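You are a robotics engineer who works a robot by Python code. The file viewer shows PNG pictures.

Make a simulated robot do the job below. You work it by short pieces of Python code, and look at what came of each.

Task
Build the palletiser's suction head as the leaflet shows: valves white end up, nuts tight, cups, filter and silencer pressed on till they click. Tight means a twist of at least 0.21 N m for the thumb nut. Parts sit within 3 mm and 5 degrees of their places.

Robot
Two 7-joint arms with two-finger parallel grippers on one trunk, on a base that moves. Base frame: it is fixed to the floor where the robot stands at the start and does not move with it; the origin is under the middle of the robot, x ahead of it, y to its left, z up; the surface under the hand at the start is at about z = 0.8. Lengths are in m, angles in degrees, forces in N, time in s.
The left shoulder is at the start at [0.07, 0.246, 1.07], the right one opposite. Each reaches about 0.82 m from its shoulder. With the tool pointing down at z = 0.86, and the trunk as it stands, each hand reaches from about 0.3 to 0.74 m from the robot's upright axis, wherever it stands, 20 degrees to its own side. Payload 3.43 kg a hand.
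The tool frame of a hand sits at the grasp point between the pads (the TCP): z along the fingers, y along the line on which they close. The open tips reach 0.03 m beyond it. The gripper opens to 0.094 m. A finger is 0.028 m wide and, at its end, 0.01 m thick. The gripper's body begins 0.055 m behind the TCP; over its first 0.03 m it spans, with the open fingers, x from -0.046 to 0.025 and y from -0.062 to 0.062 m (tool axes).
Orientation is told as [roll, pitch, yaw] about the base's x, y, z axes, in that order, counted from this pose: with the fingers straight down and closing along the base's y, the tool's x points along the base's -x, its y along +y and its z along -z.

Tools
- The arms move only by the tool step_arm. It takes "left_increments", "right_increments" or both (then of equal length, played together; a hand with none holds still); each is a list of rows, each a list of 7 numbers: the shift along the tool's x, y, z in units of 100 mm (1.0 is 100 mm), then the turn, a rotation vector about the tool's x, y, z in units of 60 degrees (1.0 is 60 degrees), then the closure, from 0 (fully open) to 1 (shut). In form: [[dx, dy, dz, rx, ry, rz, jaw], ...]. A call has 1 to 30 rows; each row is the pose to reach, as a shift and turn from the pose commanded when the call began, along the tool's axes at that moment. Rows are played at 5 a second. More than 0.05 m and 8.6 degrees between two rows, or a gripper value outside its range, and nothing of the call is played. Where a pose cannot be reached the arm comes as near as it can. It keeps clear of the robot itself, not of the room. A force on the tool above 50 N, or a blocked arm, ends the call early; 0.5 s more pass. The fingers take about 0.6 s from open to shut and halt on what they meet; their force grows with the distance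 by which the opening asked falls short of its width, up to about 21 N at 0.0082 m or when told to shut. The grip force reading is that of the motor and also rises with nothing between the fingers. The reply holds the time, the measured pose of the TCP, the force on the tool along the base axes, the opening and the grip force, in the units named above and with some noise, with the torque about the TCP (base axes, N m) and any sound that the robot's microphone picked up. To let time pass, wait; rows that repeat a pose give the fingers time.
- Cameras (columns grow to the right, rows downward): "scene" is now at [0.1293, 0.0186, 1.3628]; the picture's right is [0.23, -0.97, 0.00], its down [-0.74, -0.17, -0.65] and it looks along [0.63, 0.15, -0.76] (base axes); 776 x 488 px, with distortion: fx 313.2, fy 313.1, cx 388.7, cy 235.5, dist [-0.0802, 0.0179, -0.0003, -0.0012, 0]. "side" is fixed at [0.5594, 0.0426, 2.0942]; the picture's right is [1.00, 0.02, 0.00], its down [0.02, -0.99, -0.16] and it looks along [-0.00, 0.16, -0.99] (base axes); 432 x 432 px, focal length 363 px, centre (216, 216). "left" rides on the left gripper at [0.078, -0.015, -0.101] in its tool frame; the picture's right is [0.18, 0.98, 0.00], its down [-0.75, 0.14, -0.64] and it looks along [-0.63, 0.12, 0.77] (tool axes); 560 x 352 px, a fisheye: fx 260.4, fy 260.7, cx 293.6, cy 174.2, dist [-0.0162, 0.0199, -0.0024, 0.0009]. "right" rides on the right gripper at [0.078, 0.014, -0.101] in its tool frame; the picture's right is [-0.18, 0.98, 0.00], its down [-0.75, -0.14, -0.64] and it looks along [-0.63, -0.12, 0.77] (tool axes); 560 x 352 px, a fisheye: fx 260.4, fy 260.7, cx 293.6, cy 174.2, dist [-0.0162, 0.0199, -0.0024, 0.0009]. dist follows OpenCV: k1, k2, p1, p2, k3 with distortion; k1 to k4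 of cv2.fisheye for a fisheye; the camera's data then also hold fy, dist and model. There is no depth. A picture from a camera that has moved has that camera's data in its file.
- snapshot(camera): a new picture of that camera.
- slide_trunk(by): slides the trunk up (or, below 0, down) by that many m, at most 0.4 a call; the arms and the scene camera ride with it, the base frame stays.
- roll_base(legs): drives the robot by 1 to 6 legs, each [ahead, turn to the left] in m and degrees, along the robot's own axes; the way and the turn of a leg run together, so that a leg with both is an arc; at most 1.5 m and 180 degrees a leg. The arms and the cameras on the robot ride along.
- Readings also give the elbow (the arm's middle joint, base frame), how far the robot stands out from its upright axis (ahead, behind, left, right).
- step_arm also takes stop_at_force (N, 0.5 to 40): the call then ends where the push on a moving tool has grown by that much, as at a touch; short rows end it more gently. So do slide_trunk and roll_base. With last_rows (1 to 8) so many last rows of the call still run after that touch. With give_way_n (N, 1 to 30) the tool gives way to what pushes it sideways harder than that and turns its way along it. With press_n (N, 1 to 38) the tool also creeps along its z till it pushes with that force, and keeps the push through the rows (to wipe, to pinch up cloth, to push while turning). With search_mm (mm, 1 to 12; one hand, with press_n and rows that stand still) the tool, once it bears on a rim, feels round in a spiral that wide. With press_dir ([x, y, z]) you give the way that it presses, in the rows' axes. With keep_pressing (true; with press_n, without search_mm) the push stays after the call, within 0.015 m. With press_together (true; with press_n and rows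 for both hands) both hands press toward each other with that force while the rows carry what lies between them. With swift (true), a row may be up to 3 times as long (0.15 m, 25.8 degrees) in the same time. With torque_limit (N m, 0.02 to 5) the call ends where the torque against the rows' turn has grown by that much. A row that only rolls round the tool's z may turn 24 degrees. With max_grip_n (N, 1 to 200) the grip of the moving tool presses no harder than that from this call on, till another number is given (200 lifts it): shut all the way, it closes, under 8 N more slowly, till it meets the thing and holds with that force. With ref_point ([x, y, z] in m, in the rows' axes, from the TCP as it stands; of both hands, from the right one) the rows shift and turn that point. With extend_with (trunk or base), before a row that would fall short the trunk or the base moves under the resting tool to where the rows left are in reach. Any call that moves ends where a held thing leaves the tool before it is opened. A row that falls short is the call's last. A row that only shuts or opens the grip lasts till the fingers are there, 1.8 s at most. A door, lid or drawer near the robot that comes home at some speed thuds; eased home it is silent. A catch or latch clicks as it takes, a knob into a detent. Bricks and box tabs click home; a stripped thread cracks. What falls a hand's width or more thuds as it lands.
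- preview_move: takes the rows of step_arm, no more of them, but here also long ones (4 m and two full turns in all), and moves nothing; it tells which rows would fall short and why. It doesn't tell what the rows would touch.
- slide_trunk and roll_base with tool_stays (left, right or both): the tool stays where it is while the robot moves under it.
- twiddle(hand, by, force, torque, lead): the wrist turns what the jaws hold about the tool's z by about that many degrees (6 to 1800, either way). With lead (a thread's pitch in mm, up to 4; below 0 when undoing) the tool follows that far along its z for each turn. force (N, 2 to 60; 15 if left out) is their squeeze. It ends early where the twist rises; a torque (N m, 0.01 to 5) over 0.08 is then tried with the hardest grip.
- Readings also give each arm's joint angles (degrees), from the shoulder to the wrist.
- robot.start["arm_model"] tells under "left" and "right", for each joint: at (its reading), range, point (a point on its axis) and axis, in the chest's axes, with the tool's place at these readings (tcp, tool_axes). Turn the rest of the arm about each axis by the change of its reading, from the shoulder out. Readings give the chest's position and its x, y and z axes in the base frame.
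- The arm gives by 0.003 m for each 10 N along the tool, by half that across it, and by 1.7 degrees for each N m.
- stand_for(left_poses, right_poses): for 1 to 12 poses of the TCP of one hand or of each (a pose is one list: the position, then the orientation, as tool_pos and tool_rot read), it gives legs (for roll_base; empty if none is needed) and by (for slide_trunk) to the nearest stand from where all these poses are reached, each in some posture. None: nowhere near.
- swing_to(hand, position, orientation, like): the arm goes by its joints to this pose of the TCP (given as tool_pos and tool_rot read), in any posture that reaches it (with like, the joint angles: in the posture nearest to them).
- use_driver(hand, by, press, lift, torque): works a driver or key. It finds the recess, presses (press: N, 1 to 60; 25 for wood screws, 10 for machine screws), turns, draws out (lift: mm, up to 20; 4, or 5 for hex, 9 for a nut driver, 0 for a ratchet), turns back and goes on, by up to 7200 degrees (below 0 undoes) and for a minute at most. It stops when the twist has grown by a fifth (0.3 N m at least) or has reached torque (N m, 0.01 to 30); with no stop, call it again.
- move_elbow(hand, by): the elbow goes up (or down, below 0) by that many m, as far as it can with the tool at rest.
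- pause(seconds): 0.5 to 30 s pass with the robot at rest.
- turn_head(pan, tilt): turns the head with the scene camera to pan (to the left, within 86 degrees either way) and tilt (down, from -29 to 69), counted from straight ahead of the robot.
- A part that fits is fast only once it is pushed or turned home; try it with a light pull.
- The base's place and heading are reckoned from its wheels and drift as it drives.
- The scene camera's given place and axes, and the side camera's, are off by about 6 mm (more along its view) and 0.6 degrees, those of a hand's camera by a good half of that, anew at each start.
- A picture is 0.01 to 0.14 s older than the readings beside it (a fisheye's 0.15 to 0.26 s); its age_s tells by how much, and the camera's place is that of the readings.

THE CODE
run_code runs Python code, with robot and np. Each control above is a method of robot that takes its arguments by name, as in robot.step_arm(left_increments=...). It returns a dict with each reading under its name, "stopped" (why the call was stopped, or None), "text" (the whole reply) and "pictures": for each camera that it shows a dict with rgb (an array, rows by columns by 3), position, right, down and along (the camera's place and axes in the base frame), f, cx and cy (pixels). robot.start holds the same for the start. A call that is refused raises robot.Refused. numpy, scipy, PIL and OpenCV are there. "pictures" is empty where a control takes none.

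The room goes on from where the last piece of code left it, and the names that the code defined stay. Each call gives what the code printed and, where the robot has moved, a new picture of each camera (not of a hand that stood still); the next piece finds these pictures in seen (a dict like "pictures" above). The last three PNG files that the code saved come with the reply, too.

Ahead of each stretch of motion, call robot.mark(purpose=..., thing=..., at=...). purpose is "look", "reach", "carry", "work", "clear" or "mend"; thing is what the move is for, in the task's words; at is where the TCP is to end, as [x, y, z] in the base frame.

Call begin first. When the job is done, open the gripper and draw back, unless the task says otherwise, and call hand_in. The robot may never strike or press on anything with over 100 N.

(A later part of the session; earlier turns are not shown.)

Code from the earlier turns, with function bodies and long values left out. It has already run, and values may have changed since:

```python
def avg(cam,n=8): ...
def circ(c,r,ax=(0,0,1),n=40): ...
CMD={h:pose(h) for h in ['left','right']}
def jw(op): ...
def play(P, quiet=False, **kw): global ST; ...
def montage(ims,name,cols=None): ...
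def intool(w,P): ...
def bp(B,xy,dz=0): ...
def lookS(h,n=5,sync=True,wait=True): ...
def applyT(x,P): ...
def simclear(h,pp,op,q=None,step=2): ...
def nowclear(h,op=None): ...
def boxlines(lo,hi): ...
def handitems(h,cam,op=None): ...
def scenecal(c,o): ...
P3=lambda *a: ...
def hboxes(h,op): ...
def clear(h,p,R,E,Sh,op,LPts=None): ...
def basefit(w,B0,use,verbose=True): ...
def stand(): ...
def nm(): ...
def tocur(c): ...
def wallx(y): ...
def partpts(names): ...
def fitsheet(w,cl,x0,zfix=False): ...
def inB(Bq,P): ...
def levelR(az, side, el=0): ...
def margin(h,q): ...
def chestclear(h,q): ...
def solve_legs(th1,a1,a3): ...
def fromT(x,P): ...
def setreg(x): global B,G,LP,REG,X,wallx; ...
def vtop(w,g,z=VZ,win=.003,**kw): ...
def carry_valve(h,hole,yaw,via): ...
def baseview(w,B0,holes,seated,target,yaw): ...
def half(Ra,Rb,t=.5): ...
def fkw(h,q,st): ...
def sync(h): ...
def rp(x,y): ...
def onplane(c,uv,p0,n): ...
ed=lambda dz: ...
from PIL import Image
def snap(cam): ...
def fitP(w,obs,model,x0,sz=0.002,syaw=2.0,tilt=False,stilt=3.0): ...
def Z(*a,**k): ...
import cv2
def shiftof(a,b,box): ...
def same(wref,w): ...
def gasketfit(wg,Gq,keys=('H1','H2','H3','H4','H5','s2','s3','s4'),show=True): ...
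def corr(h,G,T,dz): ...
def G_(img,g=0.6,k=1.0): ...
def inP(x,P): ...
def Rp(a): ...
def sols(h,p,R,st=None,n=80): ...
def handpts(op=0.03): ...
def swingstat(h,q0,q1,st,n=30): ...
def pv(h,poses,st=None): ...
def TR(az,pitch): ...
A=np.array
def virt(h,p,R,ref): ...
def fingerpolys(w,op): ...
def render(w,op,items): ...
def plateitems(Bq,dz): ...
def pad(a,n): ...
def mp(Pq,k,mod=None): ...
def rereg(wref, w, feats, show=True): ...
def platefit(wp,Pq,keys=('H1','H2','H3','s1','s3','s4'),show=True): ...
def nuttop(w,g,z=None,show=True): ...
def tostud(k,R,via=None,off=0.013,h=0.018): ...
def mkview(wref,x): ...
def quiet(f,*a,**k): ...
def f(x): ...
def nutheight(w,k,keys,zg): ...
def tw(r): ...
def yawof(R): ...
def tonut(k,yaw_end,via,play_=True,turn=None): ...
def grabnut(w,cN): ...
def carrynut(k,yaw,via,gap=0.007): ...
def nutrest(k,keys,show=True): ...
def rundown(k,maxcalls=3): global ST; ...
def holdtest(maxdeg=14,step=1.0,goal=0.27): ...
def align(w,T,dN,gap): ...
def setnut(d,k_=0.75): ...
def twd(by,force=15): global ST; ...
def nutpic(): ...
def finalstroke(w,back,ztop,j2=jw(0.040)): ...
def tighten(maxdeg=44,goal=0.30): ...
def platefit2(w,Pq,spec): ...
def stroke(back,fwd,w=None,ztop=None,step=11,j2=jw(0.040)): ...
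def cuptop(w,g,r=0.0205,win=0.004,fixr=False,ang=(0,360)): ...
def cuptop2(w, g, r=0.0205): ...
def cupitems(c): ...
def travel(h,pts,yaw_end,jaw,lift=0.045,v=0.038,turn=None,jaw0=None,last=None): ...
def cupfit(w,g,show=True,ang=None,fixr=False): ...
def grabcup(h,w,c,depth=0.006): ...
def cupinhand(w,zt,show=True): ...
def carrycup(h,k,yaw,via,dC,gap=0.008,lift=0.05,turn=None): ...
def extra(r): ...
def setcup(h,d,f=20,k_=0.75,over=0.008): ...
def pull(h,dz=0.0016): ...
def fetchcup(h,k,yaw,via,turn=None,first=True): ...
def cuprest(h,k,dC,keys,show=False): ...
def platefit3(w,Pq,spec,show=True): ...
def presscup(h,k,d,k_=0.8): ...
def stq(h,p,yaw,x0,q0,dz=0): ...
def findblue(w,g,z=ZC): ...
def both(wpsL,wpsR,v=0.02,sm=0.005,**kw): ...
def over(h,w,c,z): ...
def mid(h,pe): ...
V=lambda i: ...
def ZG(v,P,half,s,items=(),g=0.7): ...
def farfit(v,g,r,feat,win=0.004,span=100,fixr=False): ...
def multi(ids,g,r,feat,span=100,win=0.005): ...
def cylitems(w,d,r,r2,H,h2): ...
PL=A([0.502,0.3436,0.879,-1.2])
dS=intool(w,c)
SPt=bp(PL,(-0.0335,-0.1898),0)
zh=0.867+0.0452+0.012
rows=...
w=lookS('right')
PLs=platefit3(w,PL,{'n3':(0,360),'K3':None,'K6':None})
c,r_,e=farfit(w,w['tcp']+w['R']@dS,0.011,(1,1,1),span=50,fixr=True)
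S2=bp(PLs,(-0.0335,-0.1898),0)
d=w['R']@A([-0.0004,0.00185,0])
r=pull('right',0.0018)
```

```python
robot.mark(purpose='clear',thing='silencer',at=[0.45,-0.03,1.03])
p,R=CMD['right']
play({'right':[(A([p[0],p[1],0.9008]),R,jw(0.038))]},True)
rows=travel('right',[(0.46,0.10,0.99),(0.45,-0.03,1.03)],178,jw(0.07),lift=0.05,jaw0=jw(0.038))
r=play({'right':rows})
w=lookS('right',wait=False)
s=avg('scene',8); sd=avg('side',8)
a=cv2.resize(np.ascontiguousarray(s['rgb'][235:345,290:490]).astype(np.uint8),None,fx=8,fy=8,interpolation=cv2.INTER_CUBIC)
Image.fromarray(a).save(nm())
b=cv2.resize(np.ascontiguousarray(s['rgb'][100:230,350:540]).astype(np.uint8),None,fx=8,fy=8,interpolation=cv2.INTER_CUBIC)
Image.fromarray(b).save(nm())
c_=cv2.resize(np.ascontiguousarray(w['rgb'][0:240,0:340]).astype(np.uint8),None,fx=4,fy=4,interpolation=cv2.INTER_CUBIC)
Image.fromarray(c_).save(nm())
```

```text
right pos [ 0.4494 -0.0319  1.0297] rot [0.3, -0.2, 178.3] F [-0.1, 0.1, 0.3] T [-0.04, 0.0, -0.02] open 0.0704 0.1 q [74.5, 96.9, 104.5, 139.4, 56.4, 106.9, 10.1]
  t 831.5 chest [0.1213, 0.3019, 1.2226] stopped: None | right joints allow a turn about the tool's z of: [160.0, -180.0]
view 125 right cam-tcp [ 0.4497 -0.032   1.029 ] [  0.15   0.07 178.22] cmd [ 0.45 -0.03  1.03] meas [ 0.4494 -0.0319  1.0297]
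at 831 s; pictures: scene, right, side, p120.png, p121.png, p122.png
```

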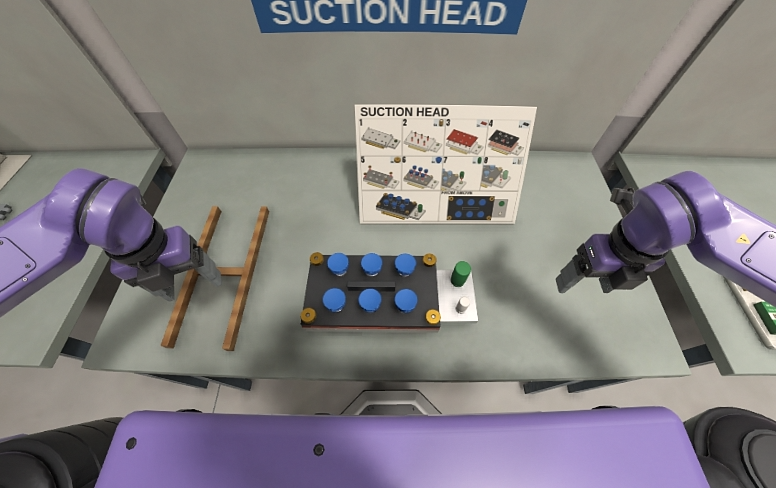

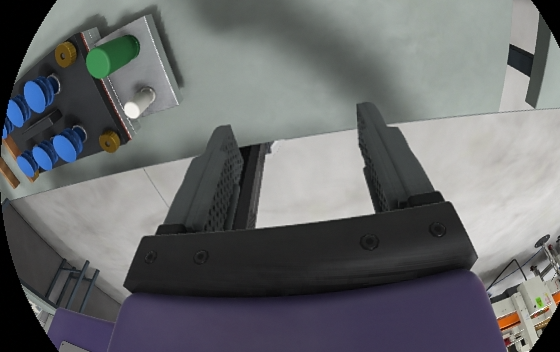

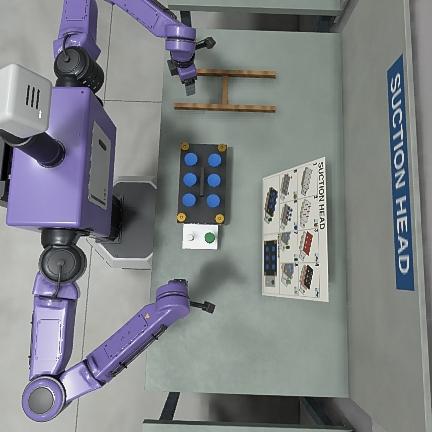

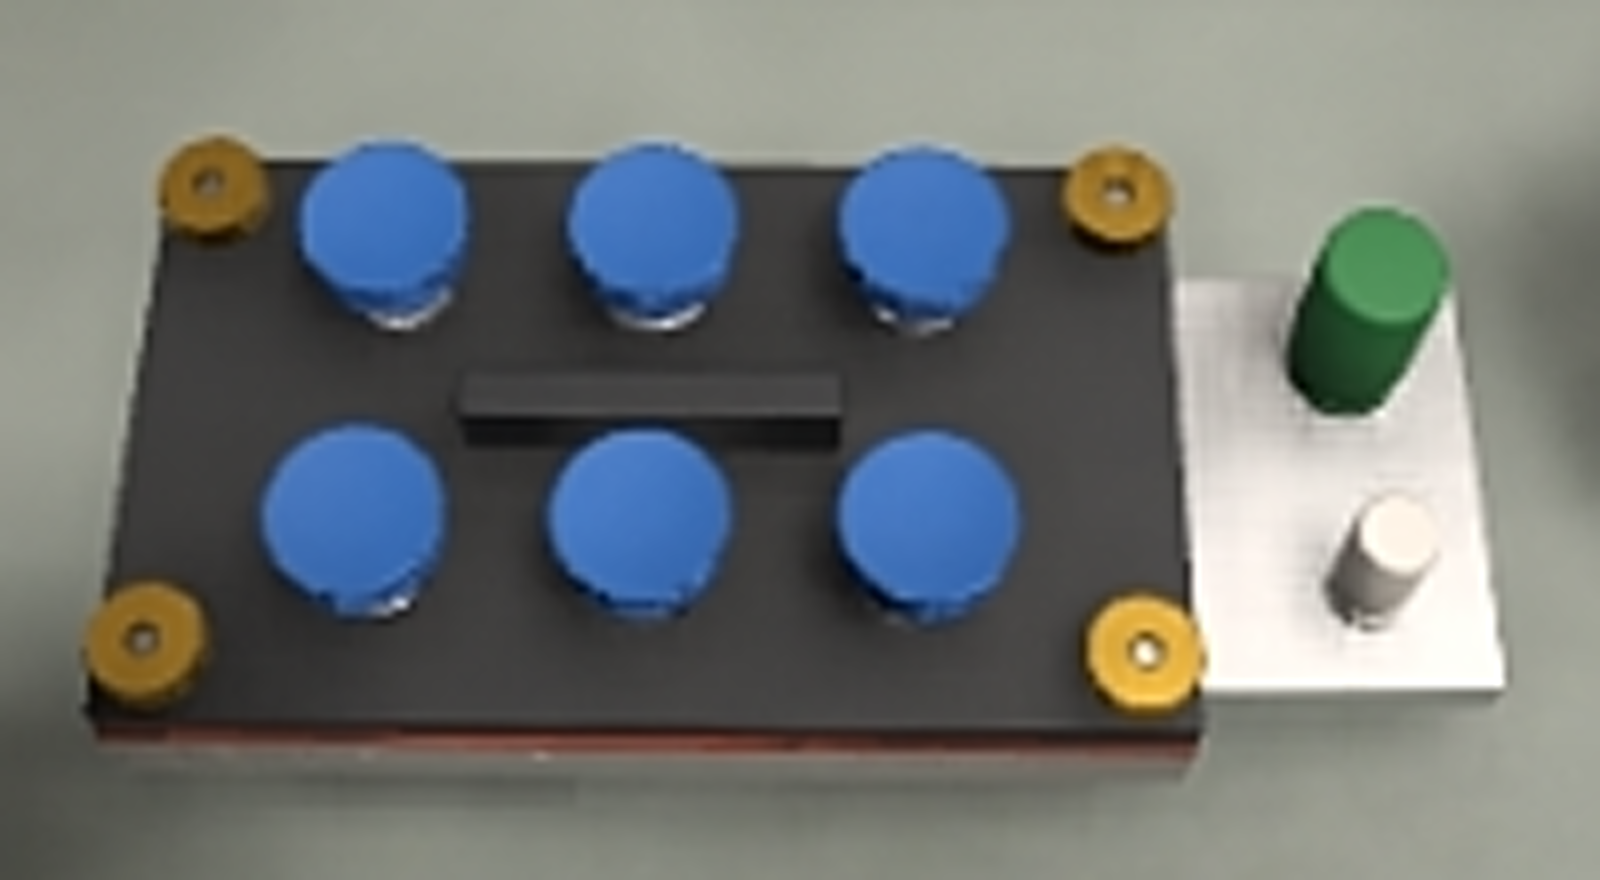

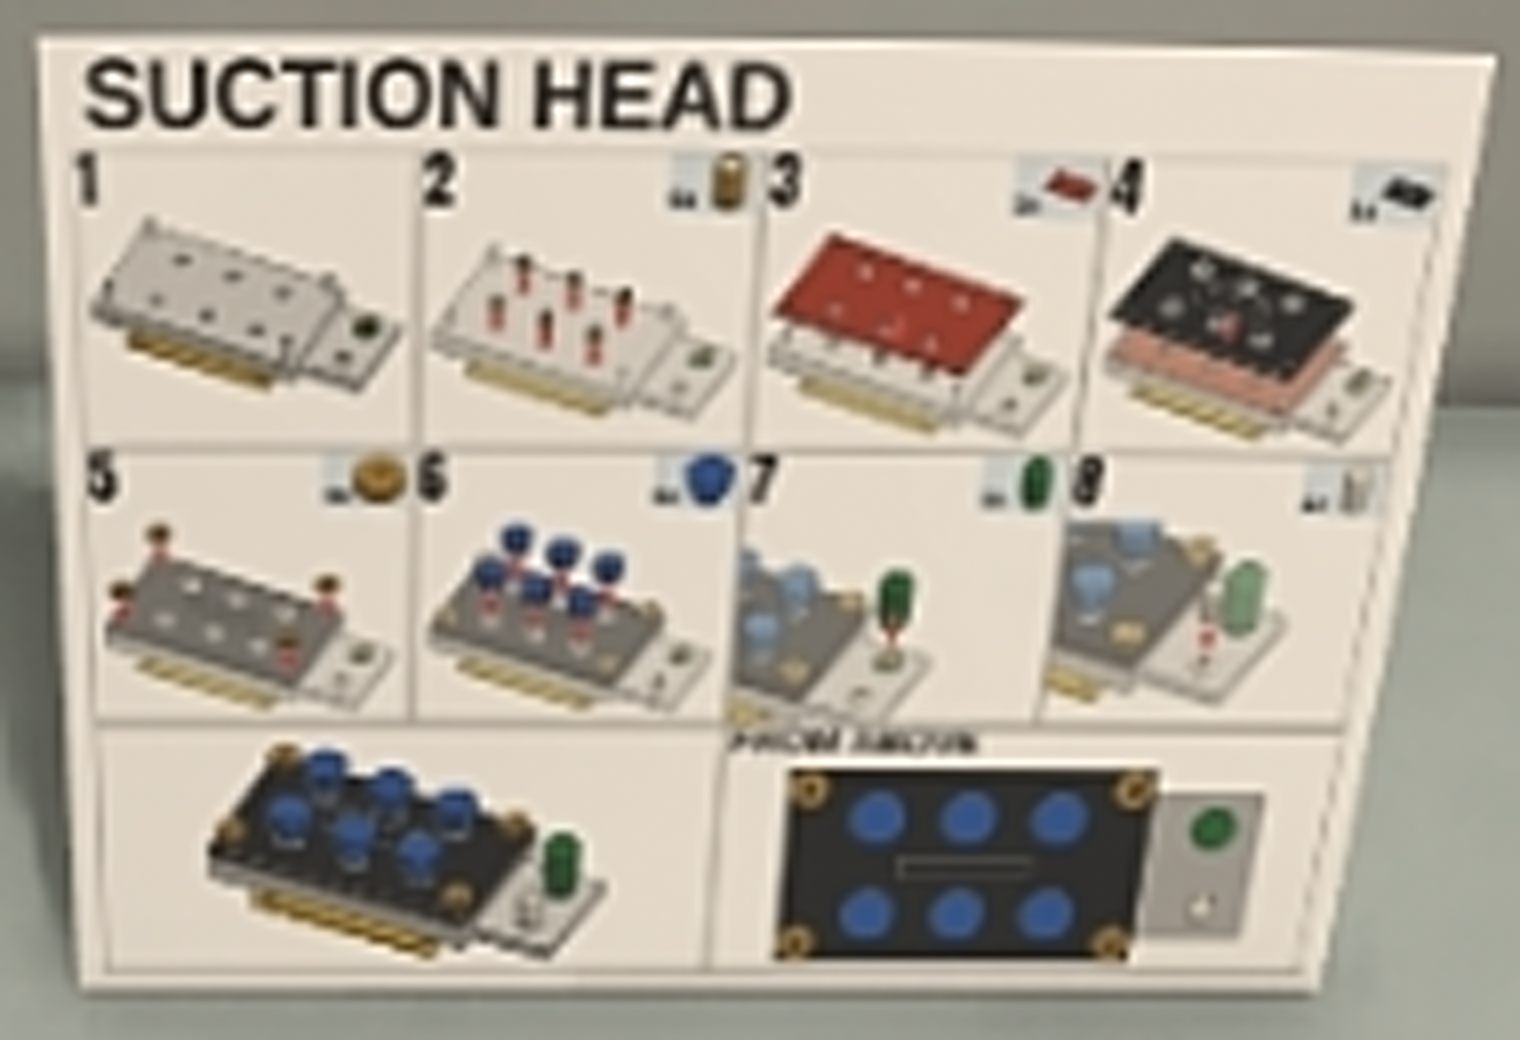

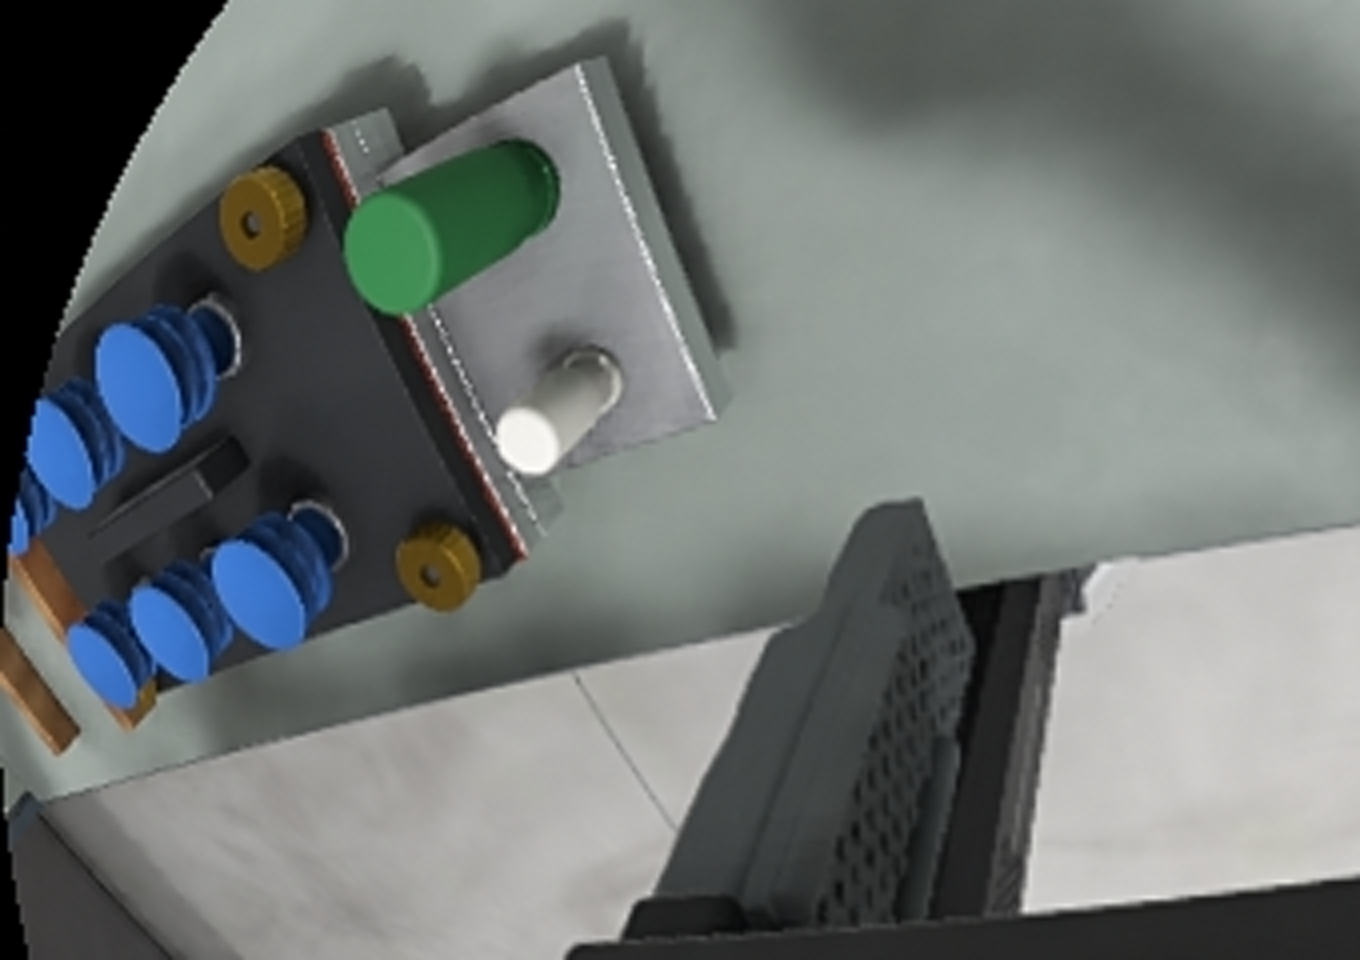

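Request:
hand_in()

```text
Handed in.
```

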